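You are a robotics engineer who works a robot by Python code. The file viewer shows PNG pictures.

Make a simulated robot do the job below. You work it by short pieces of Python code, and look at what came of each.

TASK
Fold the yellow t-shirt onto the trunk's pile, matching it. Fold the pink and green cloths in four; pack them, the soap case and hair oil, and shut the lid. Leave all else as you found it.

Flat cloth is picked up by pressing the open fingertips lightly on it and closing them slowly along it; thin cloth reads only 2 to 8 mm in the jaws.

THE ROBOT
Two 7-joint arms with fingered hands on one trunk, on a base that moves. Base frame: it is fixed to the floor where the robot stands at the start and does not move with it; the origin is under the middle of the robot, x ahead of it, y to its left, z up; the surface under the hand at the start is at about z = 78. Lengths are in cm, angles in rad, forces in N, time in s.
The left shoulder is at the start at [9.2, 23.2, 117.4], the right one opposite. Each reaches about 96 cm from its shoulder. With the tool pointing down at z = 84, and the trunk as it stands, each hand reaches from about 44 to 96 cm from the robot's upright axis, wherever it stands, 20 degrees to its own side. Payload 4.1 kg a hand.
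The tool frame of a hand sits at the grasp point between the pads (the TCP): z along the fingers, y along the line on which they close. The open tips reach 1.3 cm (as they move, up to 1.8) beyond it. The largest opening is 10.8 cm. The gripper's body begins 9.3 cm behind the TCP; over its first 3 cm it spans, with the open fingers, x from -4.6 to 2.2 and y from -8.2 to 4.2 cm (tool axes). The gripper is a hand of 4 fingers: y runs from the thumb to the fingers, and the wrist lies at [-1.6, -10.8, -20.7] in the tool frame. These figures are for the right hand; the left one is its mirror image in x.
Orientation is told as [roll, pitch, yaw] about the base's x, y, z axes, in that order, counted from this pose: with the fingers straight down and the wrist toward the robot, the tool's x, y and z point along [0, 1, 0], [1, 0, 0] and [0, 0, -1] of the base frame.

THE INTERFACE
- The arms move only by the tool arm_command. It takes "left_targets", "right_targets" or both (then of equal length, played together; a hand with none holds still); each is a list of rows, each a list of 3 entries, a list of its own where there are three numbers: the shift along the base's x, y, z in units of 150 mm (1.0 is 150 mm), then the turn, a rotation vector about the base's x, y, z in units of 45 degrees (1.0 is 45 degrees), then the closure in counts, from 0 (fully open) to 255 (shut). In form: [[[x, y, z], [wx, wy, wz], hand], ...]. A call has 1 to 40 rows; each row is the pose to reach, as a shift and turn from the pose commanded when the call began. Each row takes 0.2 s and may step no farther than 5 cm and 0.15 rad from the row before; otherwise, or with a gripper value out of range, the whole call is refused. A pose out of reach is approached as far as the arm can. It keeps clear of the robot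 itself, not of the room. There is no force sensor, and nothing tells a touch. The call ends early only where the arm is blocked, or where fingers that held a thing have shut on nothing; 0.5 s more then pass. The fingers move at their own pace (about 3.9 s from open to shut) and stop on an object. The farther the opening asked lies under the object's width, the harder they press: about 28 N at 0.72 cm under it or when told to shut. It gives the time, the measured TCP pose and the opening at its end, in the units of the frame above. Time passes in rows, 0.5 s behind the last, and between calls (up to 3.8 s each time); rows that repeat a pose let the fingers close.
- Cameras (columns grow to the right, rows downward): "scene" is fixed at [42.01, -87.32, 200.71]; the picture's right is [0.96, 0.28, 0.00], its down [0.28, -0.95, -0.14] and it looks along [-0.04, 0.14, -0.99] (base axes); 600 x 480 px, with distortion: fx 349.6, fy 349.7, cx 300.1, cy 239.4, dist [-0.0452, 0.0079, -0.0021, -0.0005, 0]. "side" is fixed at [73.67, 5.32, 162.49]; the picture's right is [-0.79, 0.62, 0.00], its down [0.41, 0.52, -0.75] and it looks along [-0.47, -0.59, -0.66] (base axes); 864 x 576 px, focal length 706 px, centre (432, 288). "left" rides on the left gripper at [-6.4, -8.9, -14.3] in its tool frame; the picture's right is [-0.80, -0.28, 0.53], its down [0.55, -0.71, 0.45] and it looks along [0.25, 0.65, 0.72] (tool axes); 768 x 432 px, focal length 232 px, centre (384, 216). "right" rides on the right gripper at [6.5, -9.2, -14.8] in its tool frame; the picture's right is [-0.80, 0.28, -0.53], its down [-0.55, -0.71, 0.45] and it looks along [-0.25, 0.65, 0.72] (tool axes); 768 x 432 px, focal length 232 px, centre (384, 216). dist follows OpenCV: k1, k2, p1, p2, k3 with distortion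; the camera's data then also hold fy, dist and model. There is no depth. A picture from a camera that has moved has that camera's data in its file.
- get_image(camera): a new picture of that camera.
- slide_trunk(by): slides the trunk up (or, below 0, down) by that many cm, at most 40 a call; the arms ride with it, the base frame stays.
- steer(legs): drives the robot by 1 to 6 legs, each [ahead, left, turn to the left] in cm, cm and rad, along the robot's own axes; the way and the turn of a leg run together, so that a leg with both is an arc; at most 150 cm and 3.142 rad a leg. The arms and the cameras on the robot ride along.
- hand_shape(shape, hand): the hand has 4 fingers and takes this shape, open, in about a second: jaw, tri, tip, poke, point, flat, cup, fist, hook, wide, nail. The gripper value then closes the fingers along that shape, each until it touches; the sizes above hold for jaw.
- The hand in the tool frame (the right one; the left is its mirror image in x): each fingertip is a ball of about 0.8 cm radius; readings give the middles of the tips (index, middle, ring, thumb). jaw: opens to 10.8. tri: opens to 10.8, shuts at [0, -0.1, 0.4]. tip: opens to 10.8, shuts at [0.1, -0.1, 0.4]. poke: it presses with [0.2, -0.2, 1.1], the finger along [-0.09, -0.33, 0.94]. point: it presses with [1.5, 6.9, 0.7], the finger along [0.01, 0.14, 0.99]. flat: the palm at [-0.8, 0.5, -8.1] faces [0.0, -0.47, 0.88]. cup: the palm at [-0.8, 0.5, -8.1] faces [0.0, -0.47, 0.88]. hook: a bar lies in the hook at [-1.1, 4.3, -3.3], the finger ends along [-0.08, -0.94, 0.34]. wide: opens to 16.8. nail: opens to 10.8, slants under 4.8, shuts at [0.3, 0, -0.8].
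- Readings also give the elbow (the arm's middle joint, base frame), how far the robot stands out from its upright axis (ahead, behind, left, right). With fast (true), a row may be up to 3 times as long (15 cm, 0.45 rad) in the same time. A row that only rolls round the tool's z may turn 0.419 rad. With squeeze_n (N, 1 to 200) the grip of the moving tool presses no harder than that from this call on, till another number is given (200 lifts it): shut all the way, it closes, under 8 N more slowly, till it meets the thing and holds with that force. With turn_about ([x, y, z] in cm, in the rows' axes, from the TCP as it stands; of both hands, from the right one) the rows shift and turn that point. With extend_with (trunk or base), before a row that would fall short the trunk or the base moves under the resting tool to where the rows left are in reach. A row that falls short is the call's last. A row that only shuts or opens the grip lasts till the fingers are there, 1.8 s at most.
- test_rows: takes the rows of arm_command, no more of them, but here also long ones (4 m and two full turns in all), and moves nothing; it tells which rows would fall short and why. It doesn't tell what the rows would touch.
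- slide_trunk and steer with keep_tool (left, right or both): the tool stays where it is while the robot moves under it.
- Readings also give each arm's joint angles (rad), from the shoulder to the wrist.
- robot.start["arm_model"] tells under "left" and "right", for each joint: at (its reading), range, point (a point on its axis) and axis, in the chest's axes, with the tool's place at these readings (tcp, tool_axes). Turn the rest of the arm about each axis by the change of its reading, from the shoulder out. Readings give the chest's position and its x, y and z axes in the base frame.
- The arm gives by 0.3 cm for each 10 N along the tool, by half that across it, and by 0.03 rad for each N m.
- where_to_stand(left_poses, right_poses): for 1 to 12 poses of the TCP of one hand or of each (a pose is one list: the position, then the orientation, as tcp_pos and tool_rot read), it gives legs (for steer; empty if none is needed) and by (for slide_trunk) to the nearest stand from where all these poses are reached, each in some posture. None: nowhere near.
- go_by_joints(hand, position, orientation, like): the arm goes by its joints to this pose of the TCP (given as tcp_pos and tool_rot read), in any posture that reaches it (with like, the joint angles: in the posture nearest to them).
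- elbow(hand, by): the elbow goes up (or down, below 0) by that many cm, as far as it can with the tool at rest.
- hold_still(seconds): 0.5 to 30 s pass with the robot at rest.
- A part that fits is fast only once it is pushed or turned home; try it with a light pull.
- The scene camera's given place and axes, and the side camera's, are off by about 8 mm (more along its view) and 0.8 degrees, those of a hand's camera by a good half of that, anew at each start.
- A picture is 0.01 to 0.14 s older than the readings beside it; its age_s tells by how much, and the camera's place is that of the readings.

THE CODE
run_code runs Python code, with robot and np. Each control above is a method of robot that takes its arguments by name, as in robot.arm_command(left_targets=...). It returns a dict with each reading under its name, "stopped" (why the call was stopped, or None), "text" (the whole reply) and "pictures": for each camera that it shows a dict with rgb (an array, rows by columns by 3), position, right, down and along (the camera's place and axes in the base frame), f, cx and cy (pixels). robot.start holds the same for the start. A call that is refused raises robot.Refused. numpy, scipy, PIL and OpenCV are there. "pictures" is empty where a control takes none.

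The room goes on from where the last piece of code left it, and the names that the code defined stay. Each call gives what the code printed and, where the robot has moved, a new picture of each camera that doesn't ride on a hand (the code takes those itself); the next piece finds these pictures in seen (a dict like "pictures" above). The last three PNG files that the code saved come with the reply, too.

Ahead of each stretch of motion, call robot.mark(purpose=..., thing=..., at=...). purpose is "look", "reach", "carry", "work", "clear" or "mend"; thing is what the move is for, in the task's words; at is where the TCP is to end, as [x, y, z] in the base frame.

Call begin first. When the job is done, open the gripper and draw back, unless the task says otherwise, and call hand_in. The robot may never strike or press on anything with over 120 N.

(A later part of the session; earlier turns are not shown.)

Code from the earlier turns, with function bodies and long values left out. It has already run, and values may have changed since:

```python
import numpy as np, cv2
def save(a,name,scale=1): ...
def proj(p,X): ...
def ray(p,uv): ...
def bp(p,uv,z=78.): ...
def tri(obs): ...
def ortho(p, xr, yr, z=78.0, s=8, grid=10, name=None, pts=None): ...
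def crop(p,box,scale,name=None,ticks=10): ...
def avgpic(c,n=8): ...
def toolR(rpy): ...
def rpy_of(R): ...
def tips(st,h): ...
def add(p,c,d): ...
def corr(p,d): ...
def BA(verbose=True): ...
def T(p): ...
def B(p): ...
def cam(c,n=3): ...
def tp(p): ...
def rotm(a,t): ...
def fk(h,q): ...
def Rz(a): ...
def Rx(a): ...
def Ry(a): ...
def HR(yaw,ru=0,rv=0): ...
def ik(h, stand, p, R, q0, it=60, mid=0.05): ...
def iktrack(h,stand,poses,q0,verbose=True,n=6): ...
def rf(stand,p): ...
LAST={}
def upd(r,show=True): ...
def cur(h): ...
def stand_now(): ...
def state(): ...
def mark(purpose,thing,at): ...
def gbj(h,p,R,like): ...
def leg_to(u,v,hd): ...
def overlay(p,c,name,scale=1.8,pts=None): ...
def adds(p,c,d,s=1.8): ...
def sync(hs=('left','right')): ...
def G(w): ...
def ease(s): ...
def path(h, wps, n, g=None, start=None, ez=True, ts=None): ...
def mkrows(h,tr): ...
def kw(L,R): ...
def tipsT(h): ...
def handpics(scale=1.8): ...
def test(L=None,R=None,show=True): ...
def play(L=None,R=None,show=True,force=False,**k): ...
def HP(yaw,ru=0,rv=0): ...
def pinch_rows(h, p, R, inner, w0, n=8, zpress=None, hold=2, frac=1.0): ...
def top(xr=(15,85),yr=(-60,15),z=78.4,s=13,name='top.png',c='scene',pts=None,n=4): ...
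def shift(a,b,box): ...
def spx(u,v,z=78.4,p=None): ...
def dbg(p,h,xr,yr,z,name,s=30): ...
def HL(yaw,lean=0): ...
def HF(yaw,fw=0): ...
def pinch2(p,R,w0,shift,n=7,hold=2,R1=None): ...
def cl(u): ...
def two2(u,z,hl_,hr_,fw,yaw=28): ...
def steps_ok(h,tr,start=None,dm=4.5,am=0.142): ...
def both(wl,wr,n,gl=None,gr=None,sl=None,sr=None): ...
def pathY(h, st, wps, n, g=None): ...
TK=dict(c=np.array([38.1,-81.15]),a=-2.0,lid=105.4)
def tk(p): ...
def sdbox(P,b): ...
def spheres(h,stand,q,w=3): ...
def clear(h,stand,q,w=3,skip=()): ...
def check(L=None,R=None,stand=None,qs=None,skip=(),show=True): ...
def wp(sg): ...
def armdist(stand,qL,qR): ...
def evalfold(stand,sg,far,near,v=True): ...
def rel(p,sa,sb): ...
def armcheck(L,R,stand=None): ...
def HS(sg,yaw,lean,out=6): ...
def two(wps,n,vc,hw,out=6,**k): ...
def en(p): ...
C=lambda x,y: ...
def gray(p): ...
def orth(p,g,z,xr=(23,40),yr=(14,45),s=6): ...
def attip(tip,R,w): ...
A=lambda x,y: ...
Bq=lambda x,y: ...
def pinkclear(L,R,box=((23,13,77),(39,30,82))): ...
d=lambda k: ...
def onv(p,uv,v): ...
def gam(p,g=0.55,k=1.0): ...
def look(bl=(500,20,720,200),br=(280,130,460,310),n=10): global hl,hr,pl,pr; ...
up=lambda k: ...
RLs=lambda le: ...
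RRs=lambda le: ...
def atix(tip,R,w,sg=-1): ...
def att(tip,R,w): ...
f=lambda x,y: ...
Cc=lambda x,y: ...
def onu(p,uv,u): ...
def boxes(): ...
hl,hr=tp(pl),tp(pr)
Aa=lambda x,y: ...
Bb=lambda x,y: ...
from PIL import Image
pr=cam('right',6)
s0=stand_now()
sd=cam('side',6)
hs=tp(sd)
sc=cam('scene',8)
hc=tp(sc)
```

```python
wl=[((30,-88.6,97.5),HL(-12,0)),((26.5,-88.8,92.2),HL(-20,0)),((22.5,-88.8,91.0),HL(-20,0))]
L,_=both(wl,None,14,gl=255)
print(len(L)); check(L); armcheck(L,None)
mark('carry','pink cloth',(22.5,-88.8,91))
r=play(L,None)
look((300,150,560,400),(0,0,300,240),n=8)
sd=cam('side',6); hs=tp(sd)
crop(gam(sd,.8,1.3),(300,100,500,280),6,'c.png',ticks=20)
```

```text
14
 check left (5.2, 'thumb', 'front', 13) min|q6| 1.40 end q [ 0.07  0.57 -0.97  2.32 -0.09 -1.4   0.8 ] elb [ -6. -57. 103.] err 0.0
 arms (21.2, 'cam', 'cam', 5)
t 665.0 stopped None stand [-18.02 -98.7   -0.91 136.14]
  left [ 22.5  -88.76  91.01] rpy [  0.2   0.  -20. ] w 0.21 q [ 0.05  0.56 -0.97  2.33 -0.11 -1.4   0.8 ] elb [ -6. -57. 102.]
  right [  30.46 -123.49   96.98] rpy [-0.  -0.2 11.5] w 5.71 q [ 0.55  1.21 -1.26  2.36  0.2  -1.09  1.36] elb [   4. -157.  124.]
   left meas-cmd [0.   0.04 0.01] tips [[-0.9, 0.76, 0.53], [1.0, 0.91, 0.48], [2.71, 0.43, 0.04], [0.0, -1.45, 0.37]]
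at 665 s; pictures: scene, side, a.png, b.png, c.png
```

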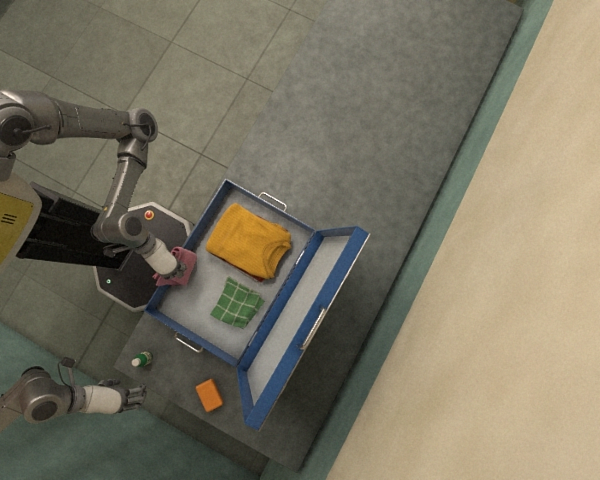

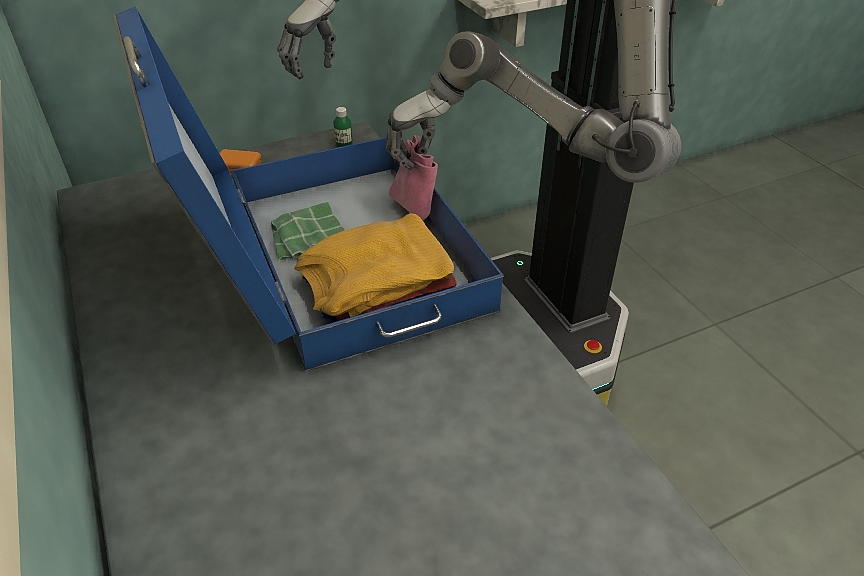

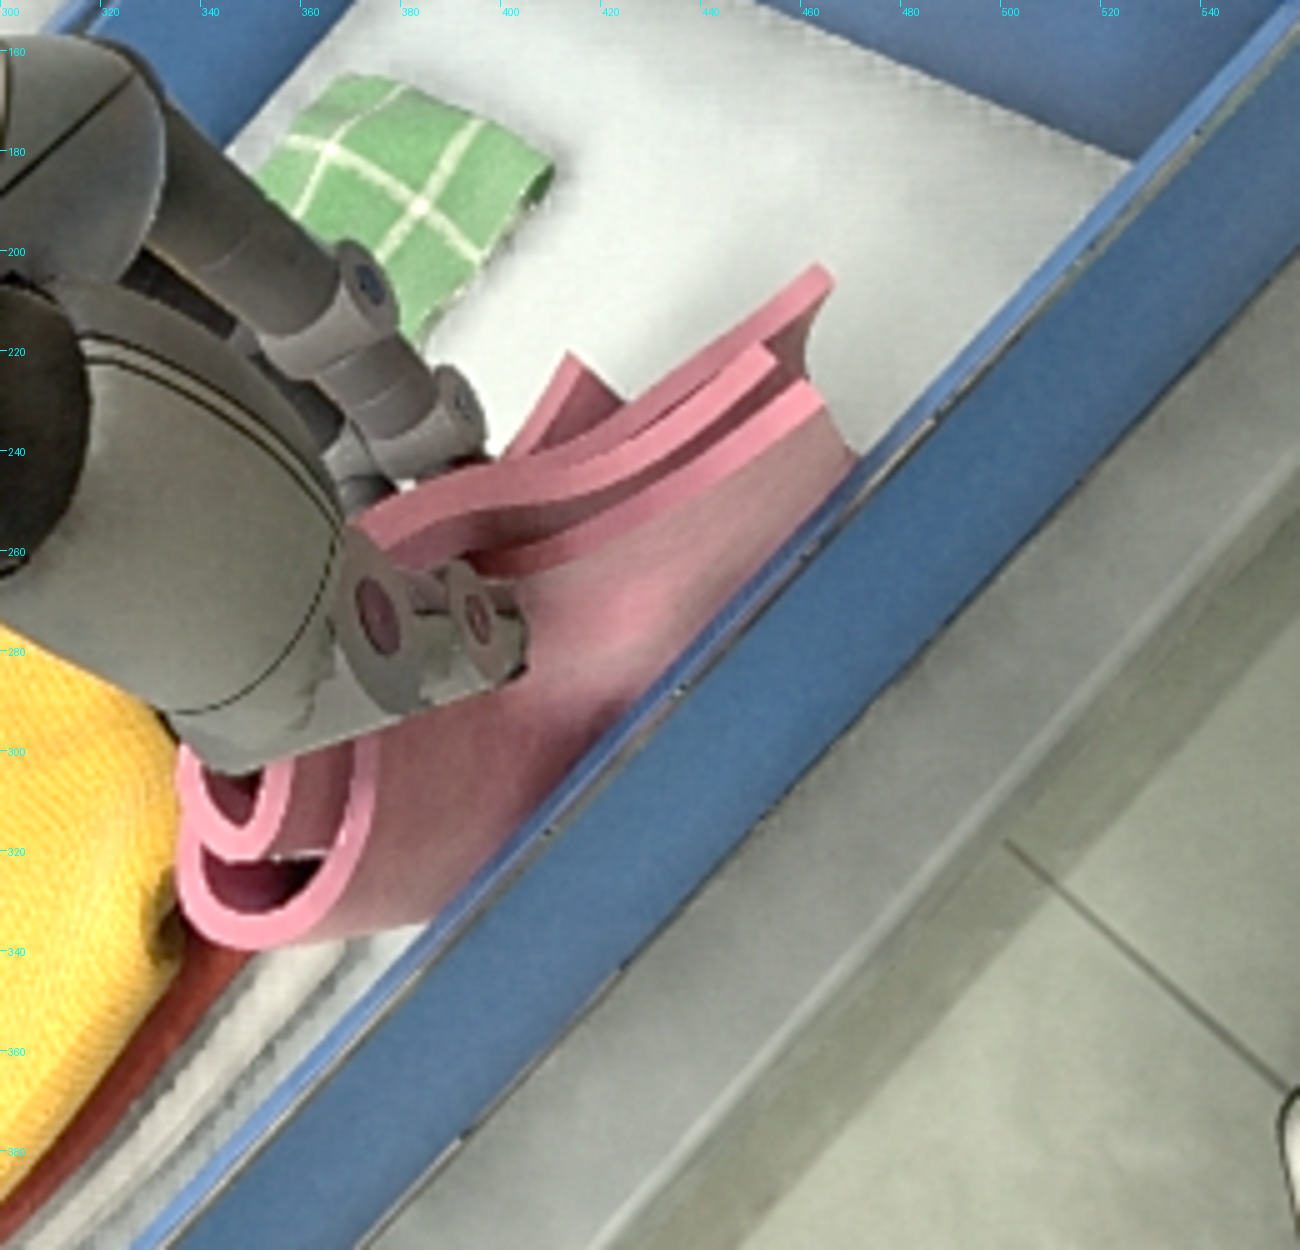

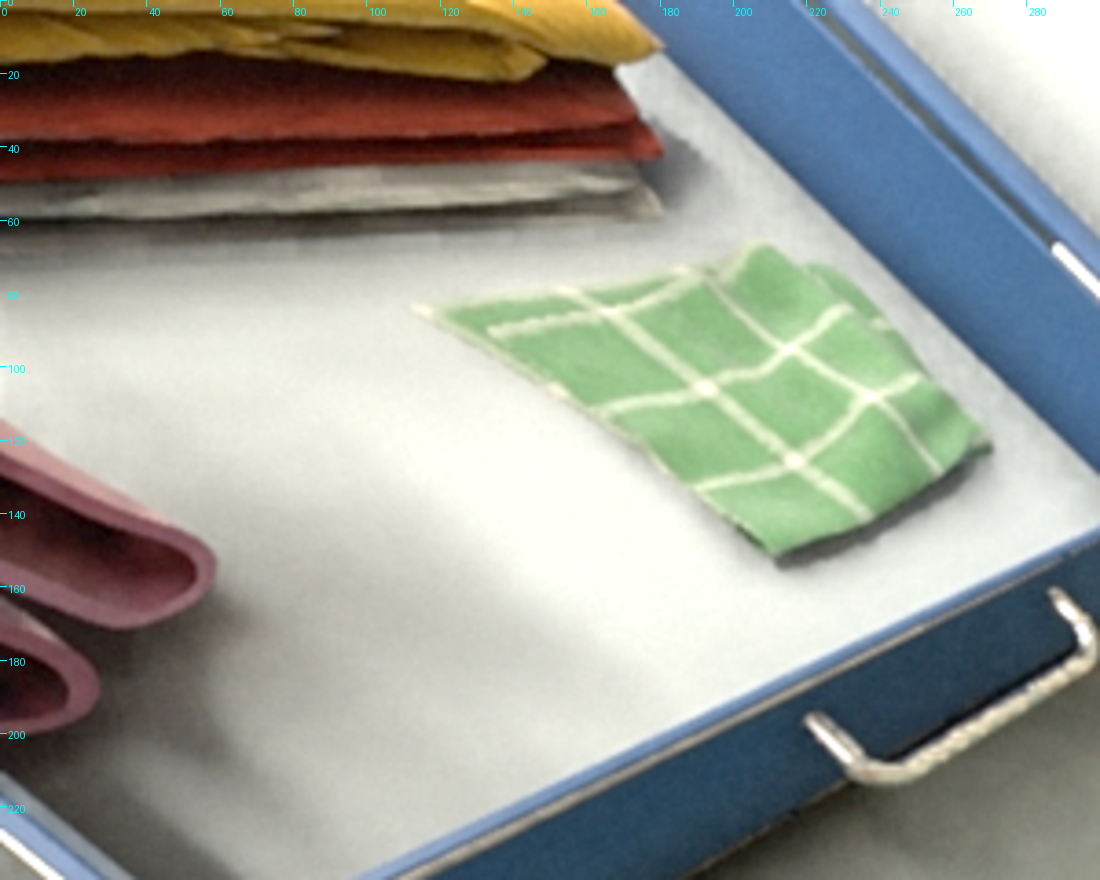

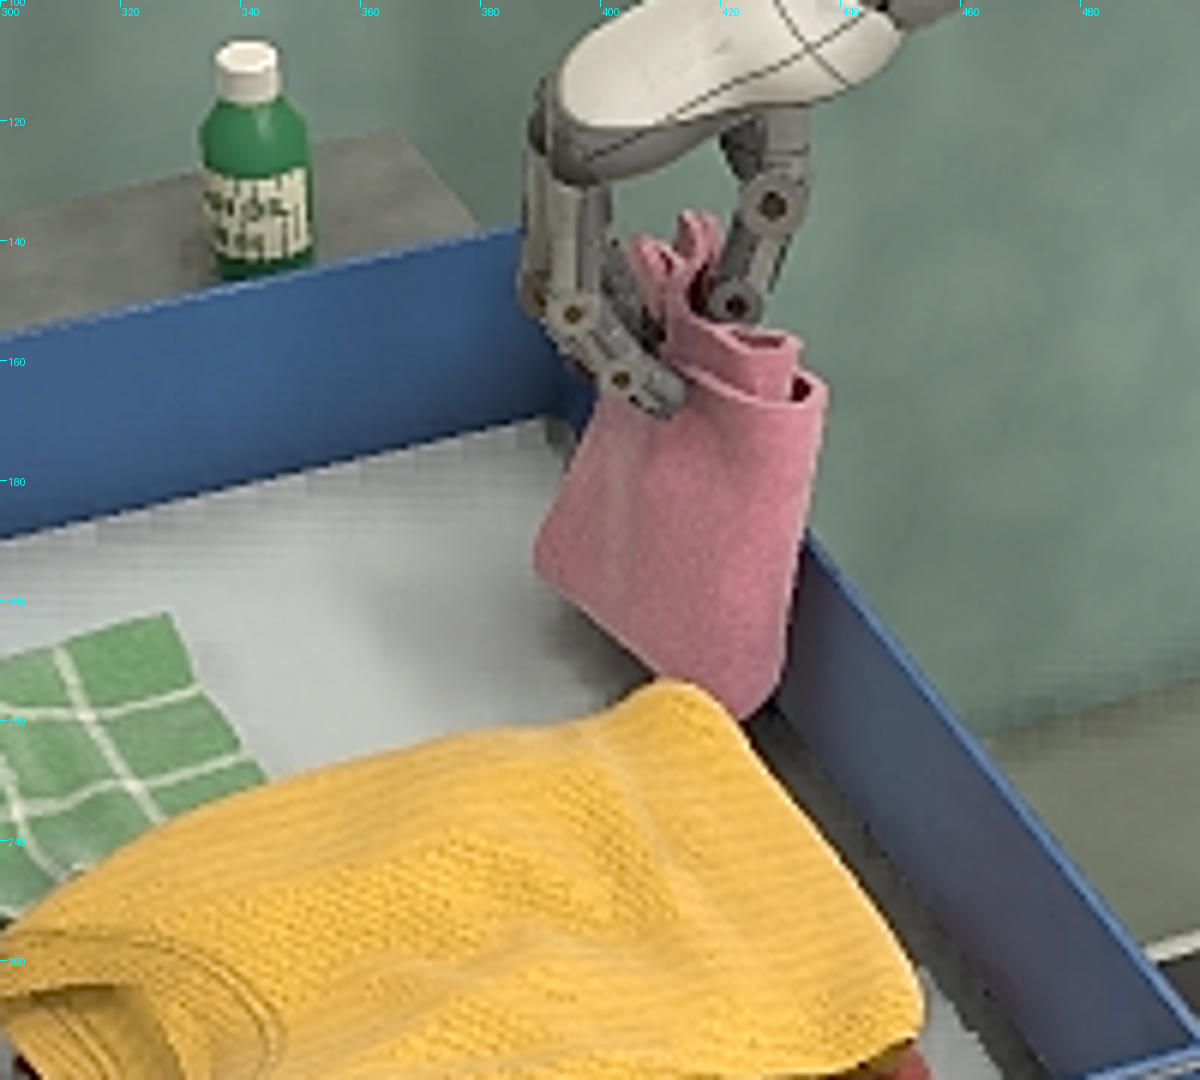

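```python
X,e=tri([(hs,(390,194)),(hr,(55,160))]); print(X,e)
print(bp(hr,(24,191),79.7), bp(hr,(52,160),79.9))
sc=cam('scene',8); hc=tp(sc)
ortho(hc,(12,45),(-110,-72),z=80,s=28,grid=5,name='b.png');
```

```text
[ 25.56 -93.9   80.41] [0.1827876656528282, 0.18278766565280577]
[ 22.15 -95.37  79.7 ] [ 25.32 -93.33  79.9 ]
at 665 s; pictures: b.png
```

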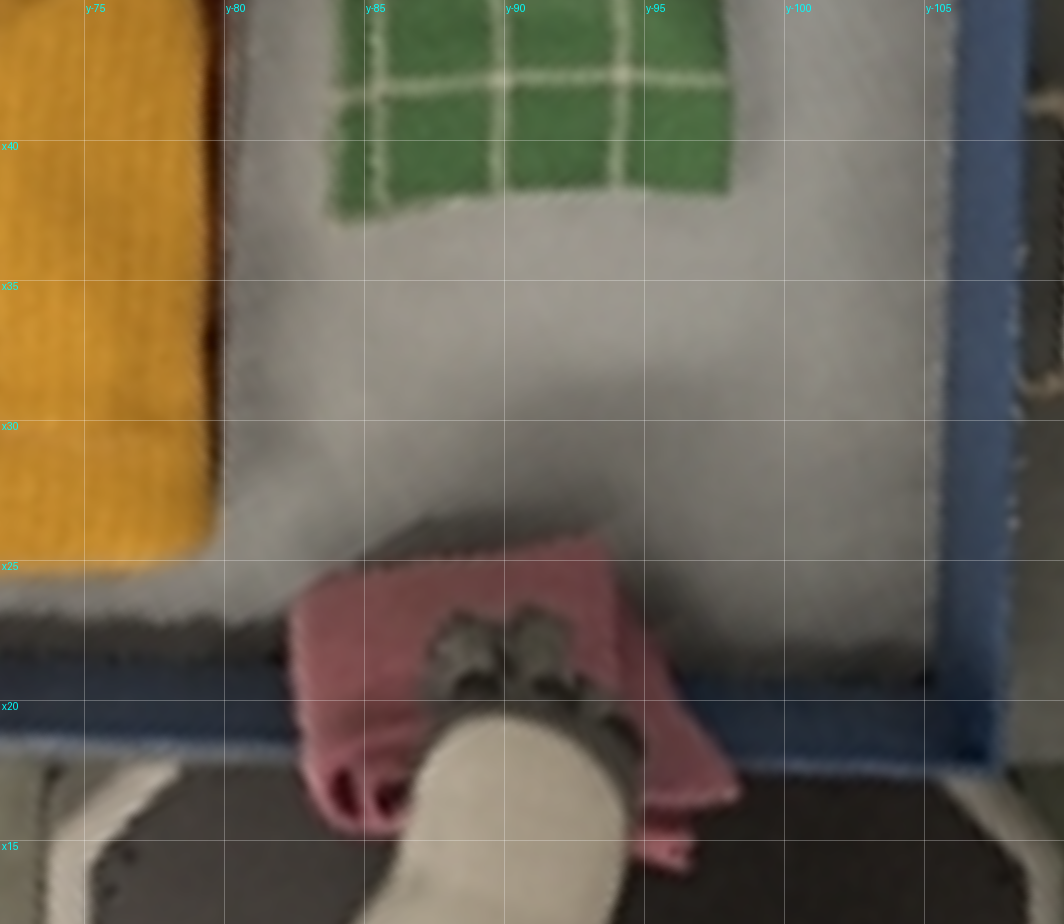

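```python
wl=[((23.6,-88.8,89.4),HL(-19,-2)),((27.2,-88.7,88.3),HL(-15,-10)),((30.6,-88.6,86.4),HL(-11,-20)),((33.0,-88.6,84),HL(-8,-30)),((34.2,-88.6,81.8),HL(-6,-38))]
L,_=both(wl,None,16,gl=255)
print(len(L)); check(L); armcheck(L,None)
mark('carry','pink cloth',(34.2,-88.6,81.8))
r=play(L,None)
look((300,150,600,430),(0,20,300,240),n=8)
sd=cam('side',6); hs=tp(sd)
crop(gam(sd,.8,1.3),(260,110,460,290),6,'c.png',ticks=20)
```

```text
16
 check left (3.9, 'thumb', 'front', 2) min|q6| 1.39 end q [ 0.5   0.32 -0.78  1.53  0.59 -1.66  0.77] elb [ 11. -67. 105.] err 0.0
 arms (21.5, 'wrist', 'cam', 8)
t 668.9 stopped None stand [-18.02 -98.7   -0.91 136.14]
  left [ 34.2  -88.62  81.85] rpy [ 0.2 37.8 -5.8] w 0.15 q [ 0.47  0.31 -0.76  1.57  0.56 -1.68  0.77] elb [ 11. -67. 104.]
  right [  30.46 -123.52   96.97] rpy [ 0.1 -0.2 11.5] w 5.71 q [ 0.55  1.22 -1.26  2.36  0.19 -1.09  1.36] elb [   4. -157.  124.]
   left meas-cmd [-0.   -0.02  0.05] tips [[-0.87, 0.7, 0.41], [1.0, 0.91, 0.48], [2.71, 0.43, 0.04], [0.0, -1.45, 0.37]]
at 669 s; pictures: scene, side, a.png, b.png, c.png
```

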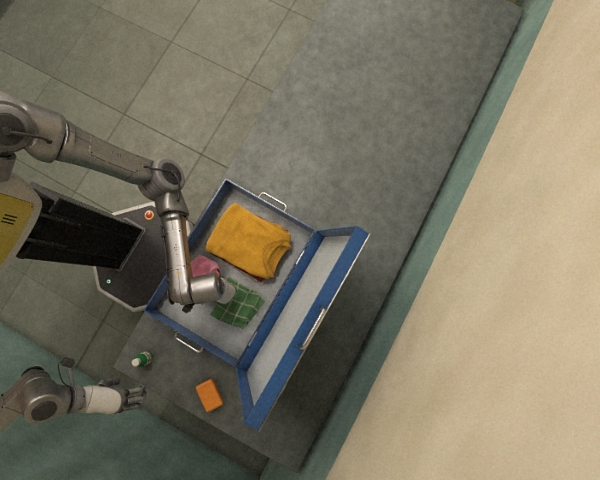

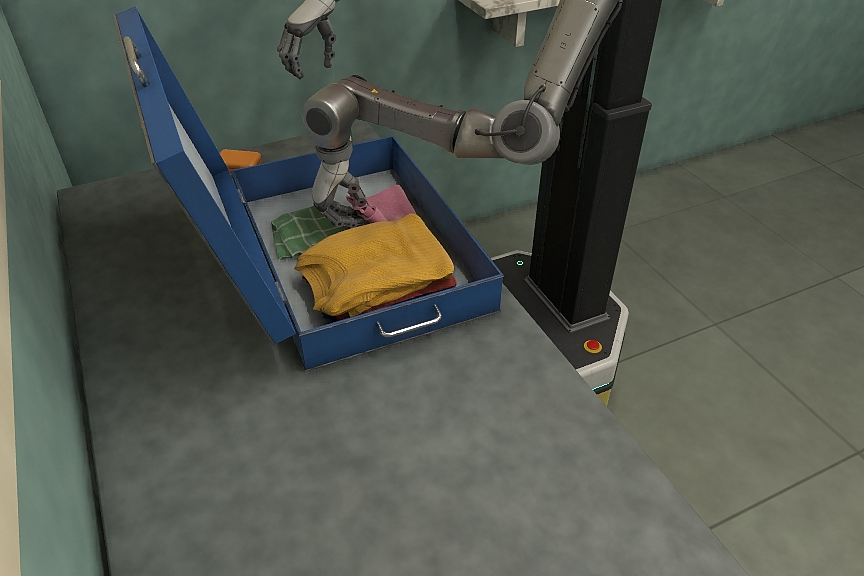

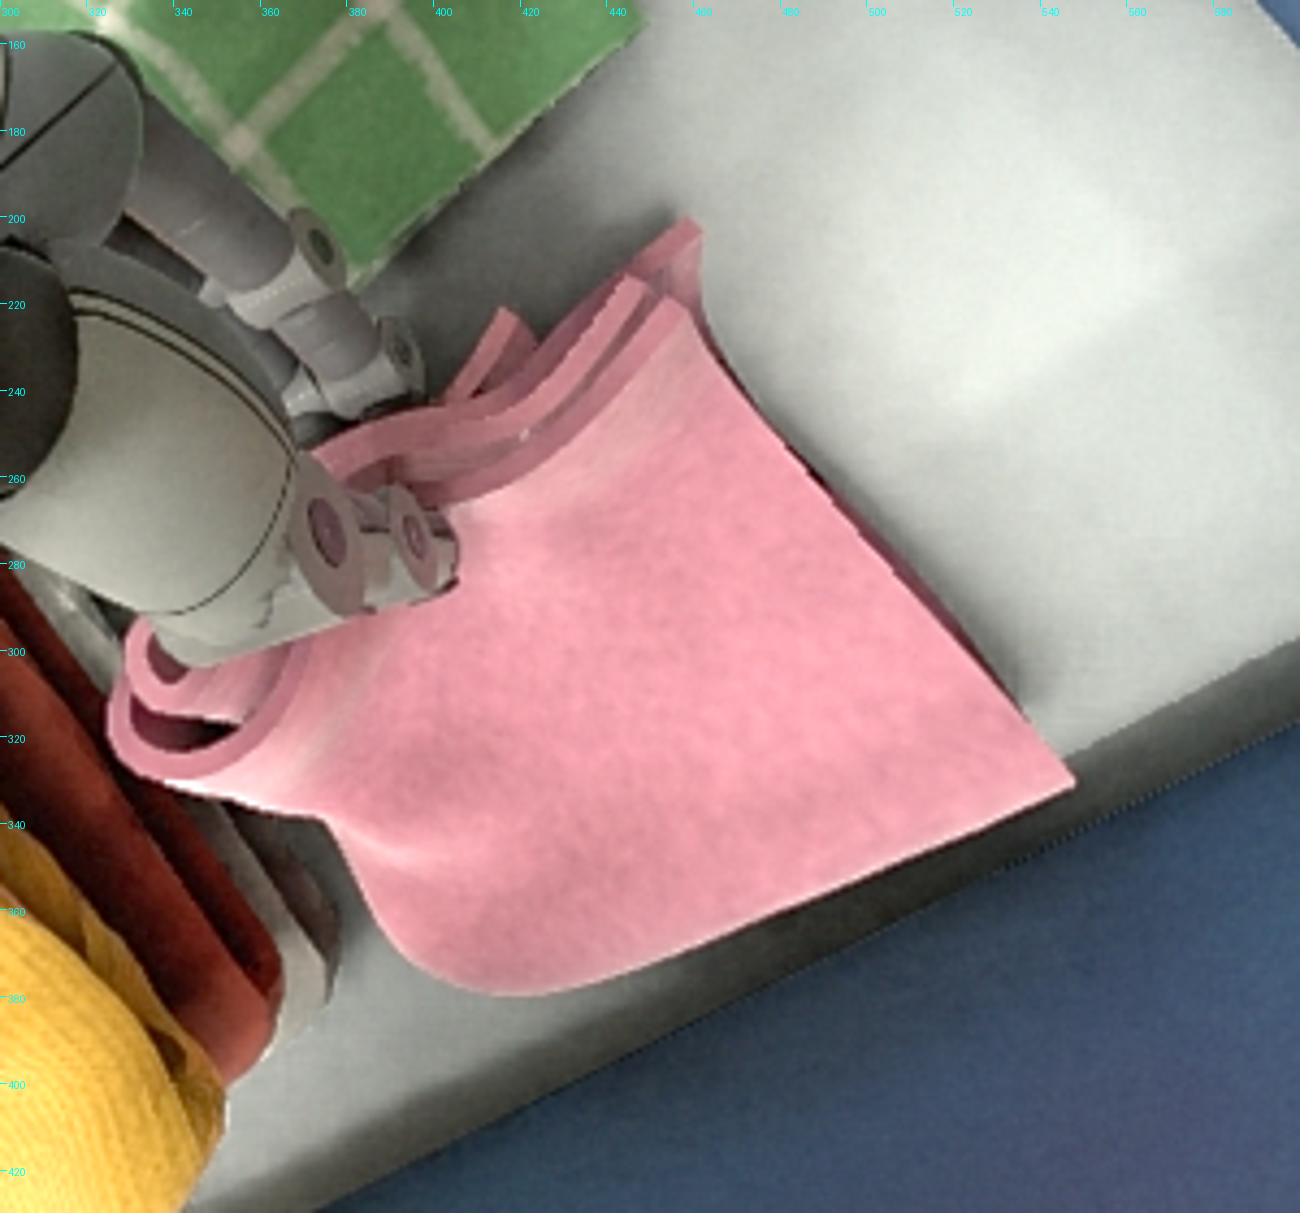

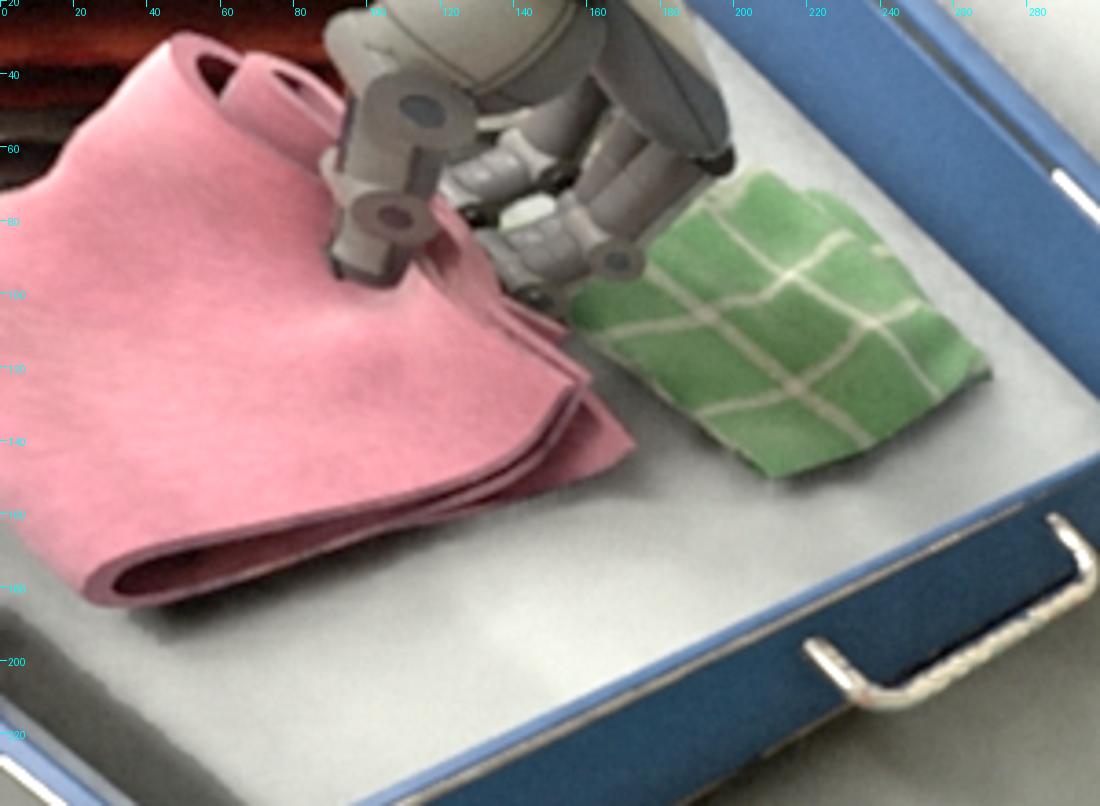

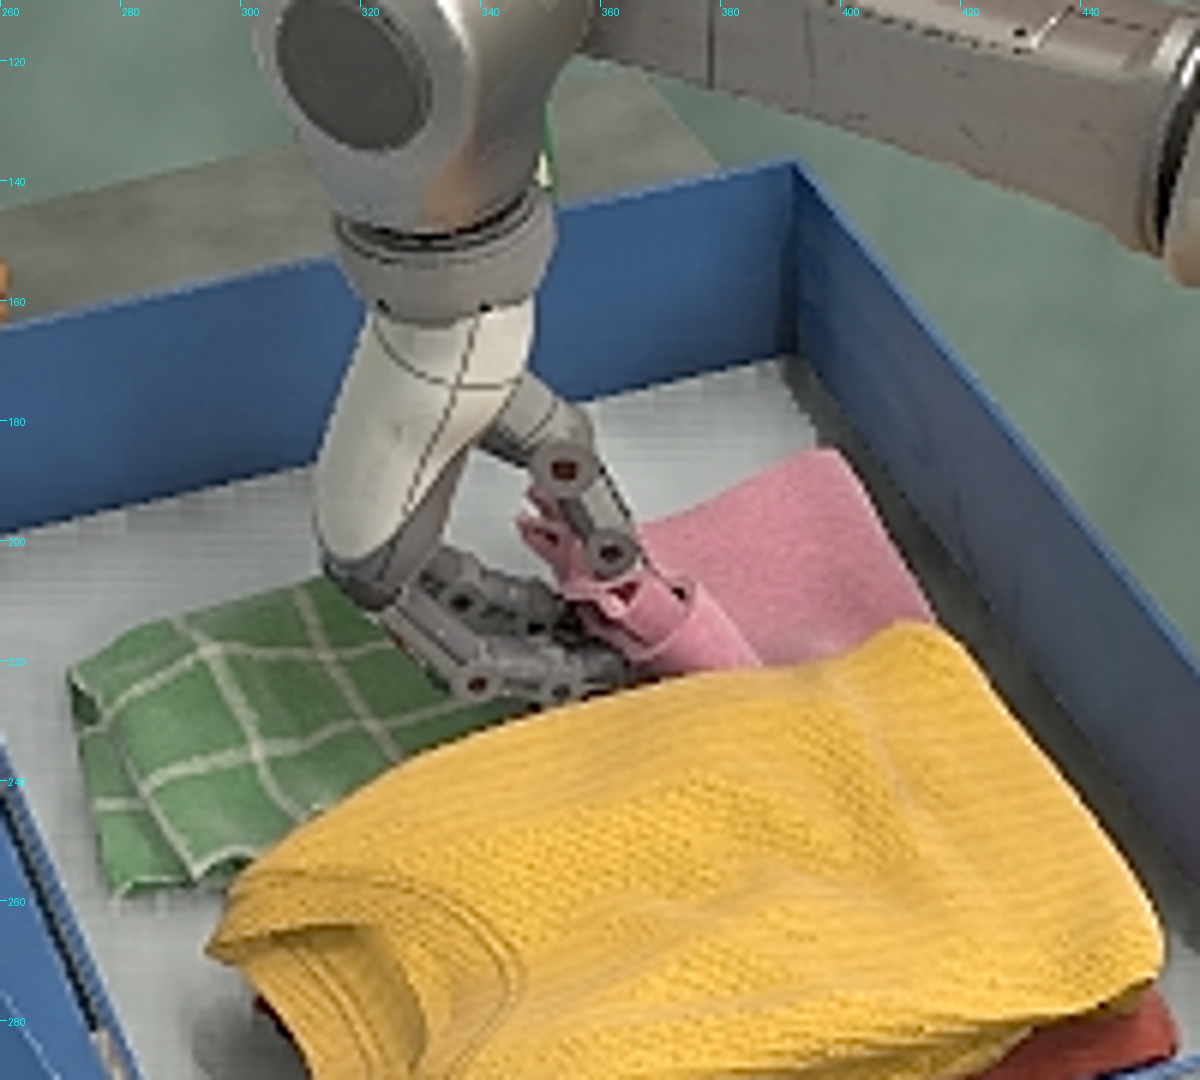

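```python
p0,R0=cur('left'); R0=HL(-6,-38); p0=np.array((34.2,-88.6,81.8))
tip0=p0+R0@np.array((0,.9,.42))
L=[]
ws=[0.6,1.1,1.6,2.1,2.6,3.1,3.6,4.1,4.6,5.0,5.0,5.0,5.0,5.0]
dd=[(0,0),(0,0),(.1,0),(.3,.05),(.7,.15),(1.3,.3),(2.1,.45),(3.0,.6),(3.9,.9),(4.7,1.5),(5.2,2.8),(5.3,4.6),(5.0,6.6),(4.6,8.2)]
ln=[-38,-38,-38,-38,-38,-38,-38,-38,-37,-35,-31,-26,-21,-16]
for i,(w,dv,l) in enumerate(zip(ws,dd,ln)):
    Rr=HL(-6,l); wl_=ws[max(i-1,0)] if i else .2
    p,_=attip(tip0+np.array((dv[0],0,dv[1])),Rr,(w+wl_)/2)
    L.append((p,Rr,G(w)))
print([ (r_[0].round(1),r_[2]) for r_ in L]); check(L)
mark('clear','pink cloth',L[-1][0])
r=play(L,None)
look((330,180,600,430),(0,20,300,240),n=8)
sd=cam('side',6); hs=tp(sd)
crop(gam(sd,.8,1.3),(260,110,460,290),6,'c.png',ticks=20)
```

```text
[(array([ 34.1, -88.6,  81.9]), 240.83333333333331), (array([ 33.9, -88.6,  82. ]), 229.02777777777777), (array([ 33.8, -88.6,  82.2]), 217.22222222222223), (array([ 33.9, -88.5,  82.4]), 205.41666666666669), (array([ 34.1, -88.5,  82.6]), 193.61111111111111), (array([ 34.5, -88.5,  82.9]), 181.80555555555557), (array([ 35.1, -88.5,  83.2]), 170.00000000000003), (array([ 35.8, -88.4,  83.5]), 158.19444444444446), (array([ 36.4, -88.4,  83.9]), 146.3888888888889), (array([ 37. , -88.4,  84.6]), 136.94444444444446), (array([ 37.3, -88.4,  85.8]), 136.94444444444446), (array([ 37.2, -88.4,  87.3]), 136.94444444444446), (array([ 36.7, -88.3,  89.1]), 136.94444444444446), (array([ 36.2, -88.3,  90.4]), 136.94444444444446)]
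 check left (8.2, 'palm', 'table', 0) min|q6| 1.63 end q [ 0.43  0.43 -0.78  1.92  0.34 -1.63  0.88] elb [  8. -63. 105.] err 0.0
t 672.9 stopped None stand [-18.02 -98.7   -0.91 136.1 ]
  left [ 36.27 -88.33  90.42] rpy [-0.2 16.  -6. ] w 4.96 q [ 0.4   0.41 -0.76  1.94  0.31 -1.64  0.87] elb [  8. -63. 104.]
  right [  30.5  -123.51   96.95] rpy [ 0.1 -0.1 11.5] w 5.71 q [ 0.55  1.22 -1.26  2.36  0.2  -1.09  1.36] elb [   4. -157.  124.]
   left meas-cmd [ 0.06 -0.01 -0.01] tips [[-0.81, 3.19, 0.55], [0.99, 3.35, 0.42], [2.77, 3.24, 0.08], [0.23, -3.29, 0.31]]
at 673 s; pictures: scene, side, a.png, b.png, c.png
```

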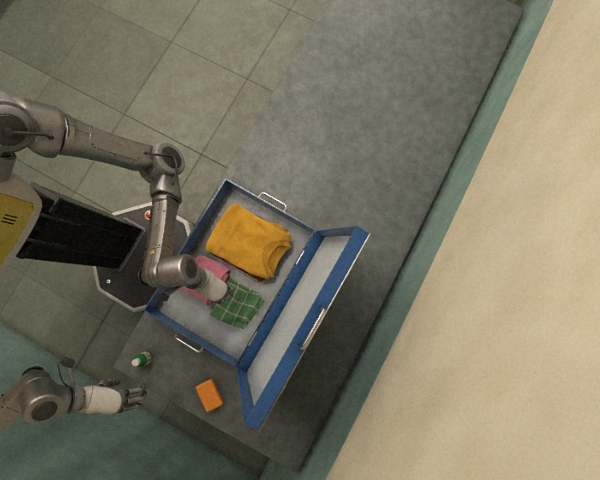

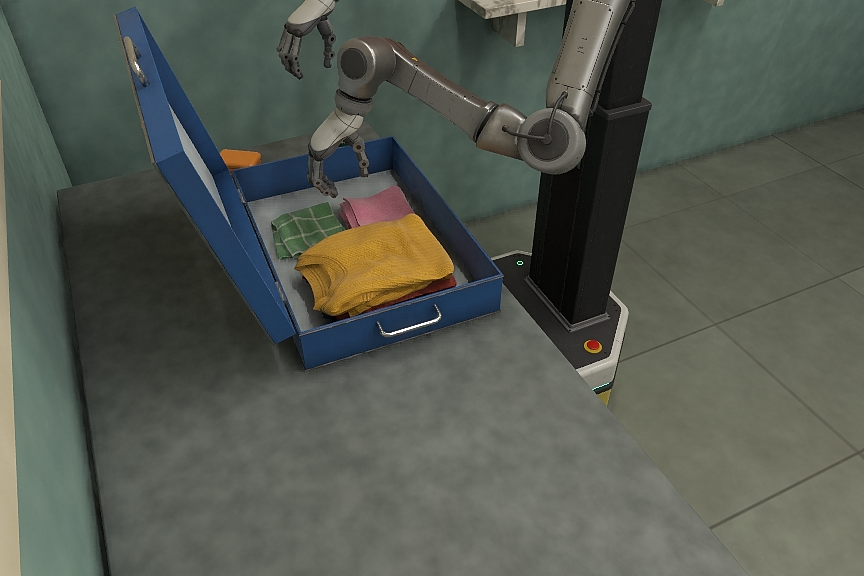

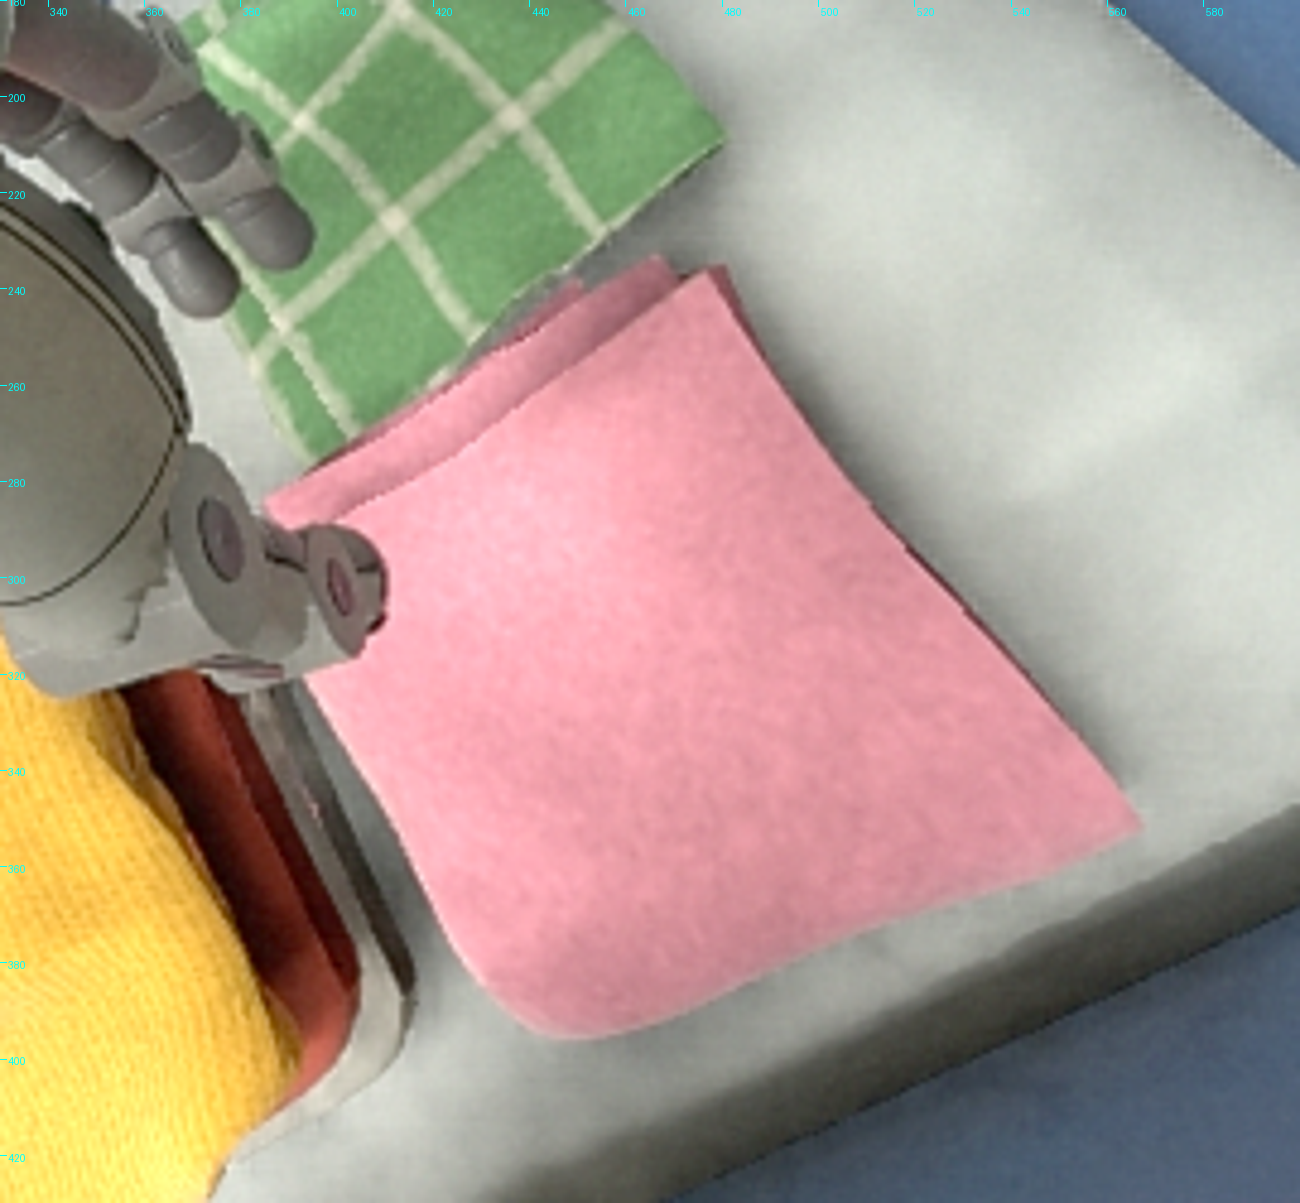

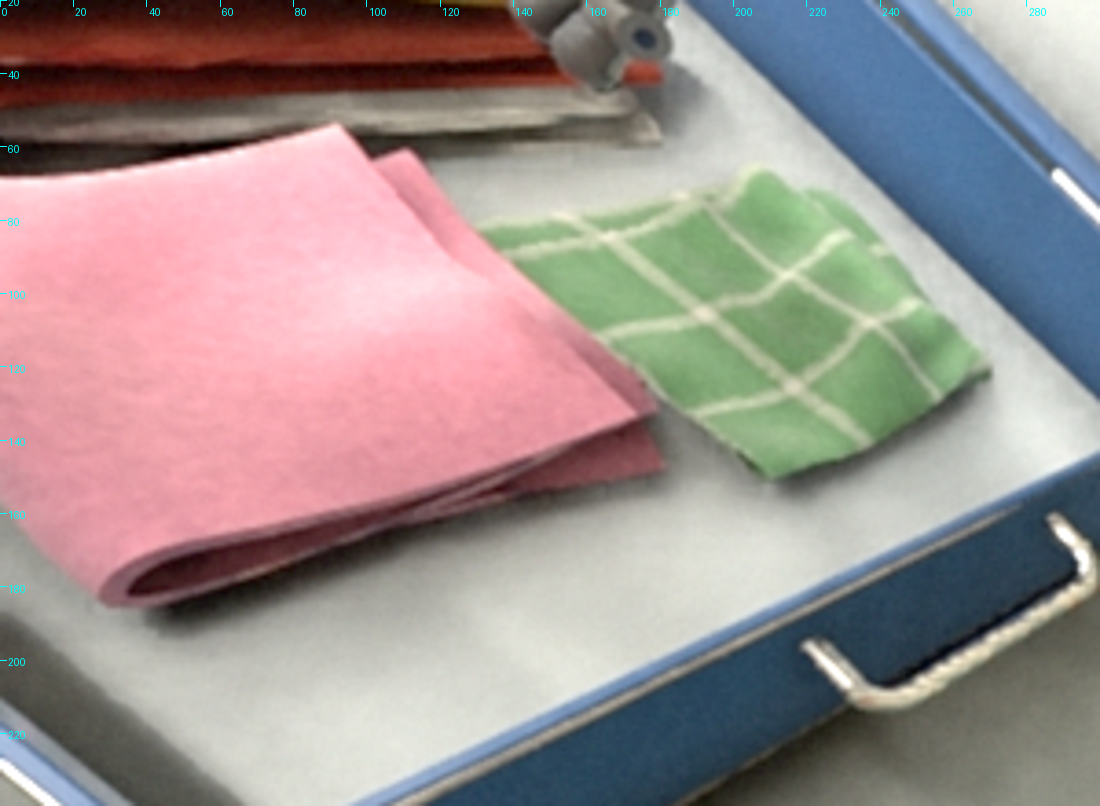

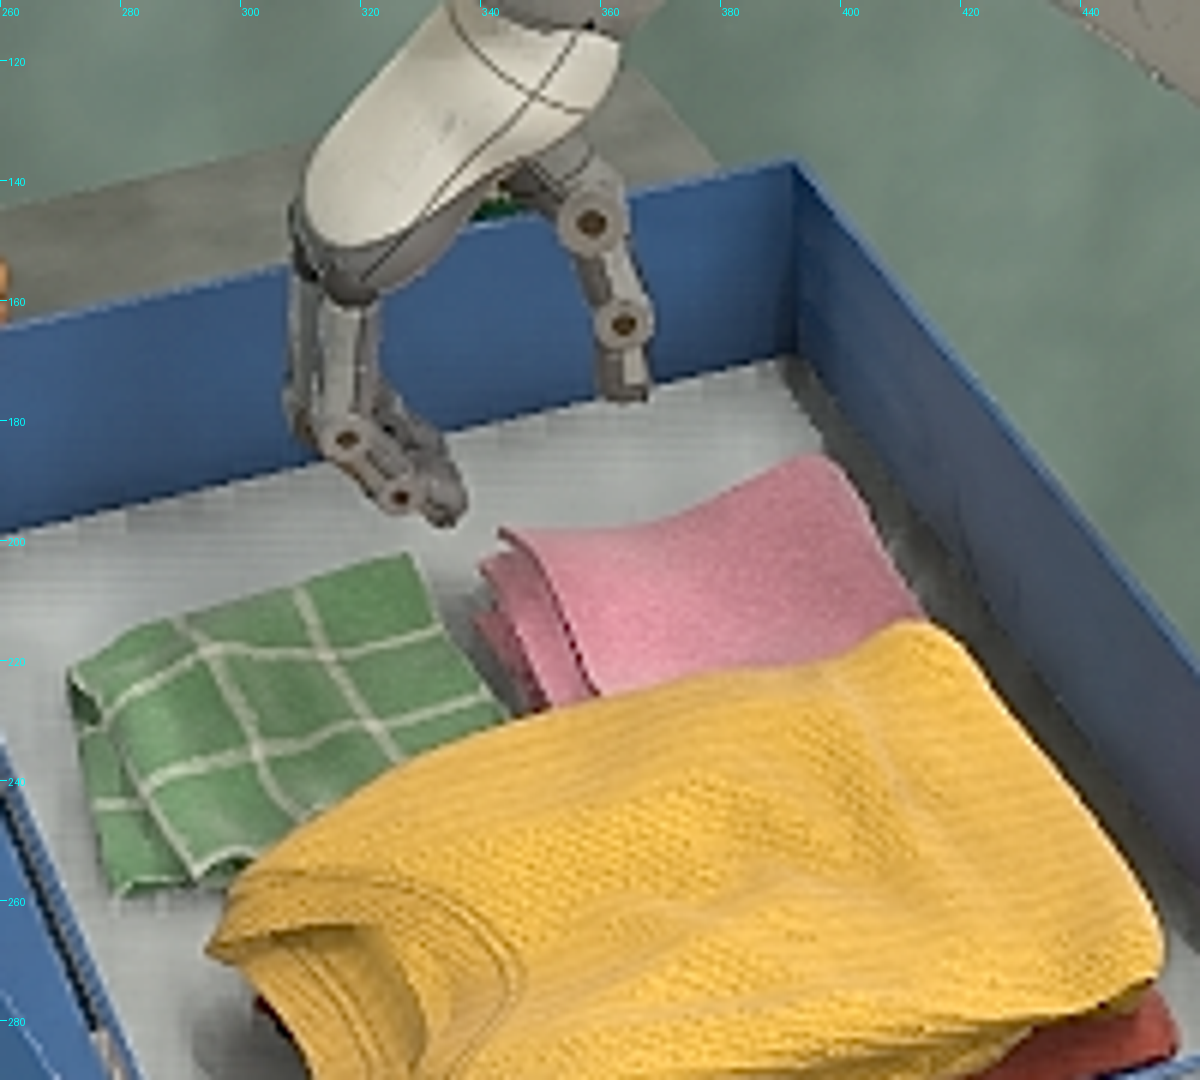

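```python
print('top far right',tri([(hl,(477,236.5)),(hr,(174,132)),(hs,(343.5,198.5))]))
print('2nd far right',tri([(hl,(467.5,233)),(hr,(179,132))]))
print('3rd far right',tri([(hl,(480,235.5)),(hr,(181,147))]))
print('hem right',tri([(hl,(567,351)),(hr,(28,181)),(hs,(398,186))]))
print('inner roll far',tri([(hl,(385,284)),(hr,(111,61))]))
print('4th',bp(hl,(450,238),79.2))
sc=cam('scene',8); hc=tp(sc)
g_=gam(pr,.75,1.6); g_=g_['rgb'] if isinstance(g_,dict) else g_
Image.fromarray(g_).resize((1536,864),Image.LANCZOS).save('a.png')
ortho(hc,(15,60),(-132,-78),z=80.5,s=22,grid=5,name='b.png');
```

```text
top far right (array([ 35.35, -95.42,  81.22]), [0.09346515292307311, 0.07604202680883027, 0.025328746005675744])
2nd far right (array([ 36.36, -94.91,  80.28]), [0.0020494306401762003, 0.0020494306401937965])
3rd far right (array([ 35.63, -95.87,  78.73]), [0.06328717445272965, 0.06328717445273806])
hem right (array([ 23.04, -95.16,  80.76]), [0.32329942651220883, 0.26482218749246694, 0.3414148712058107])
inner roll far (array([ 37.29, -83.21,  80.87]), [0.05693361688281859, 0.056933616882814904])
4th [ 37.35 -92.94  79.2 ]
at 673 s; pictures: a.png, b.png
```

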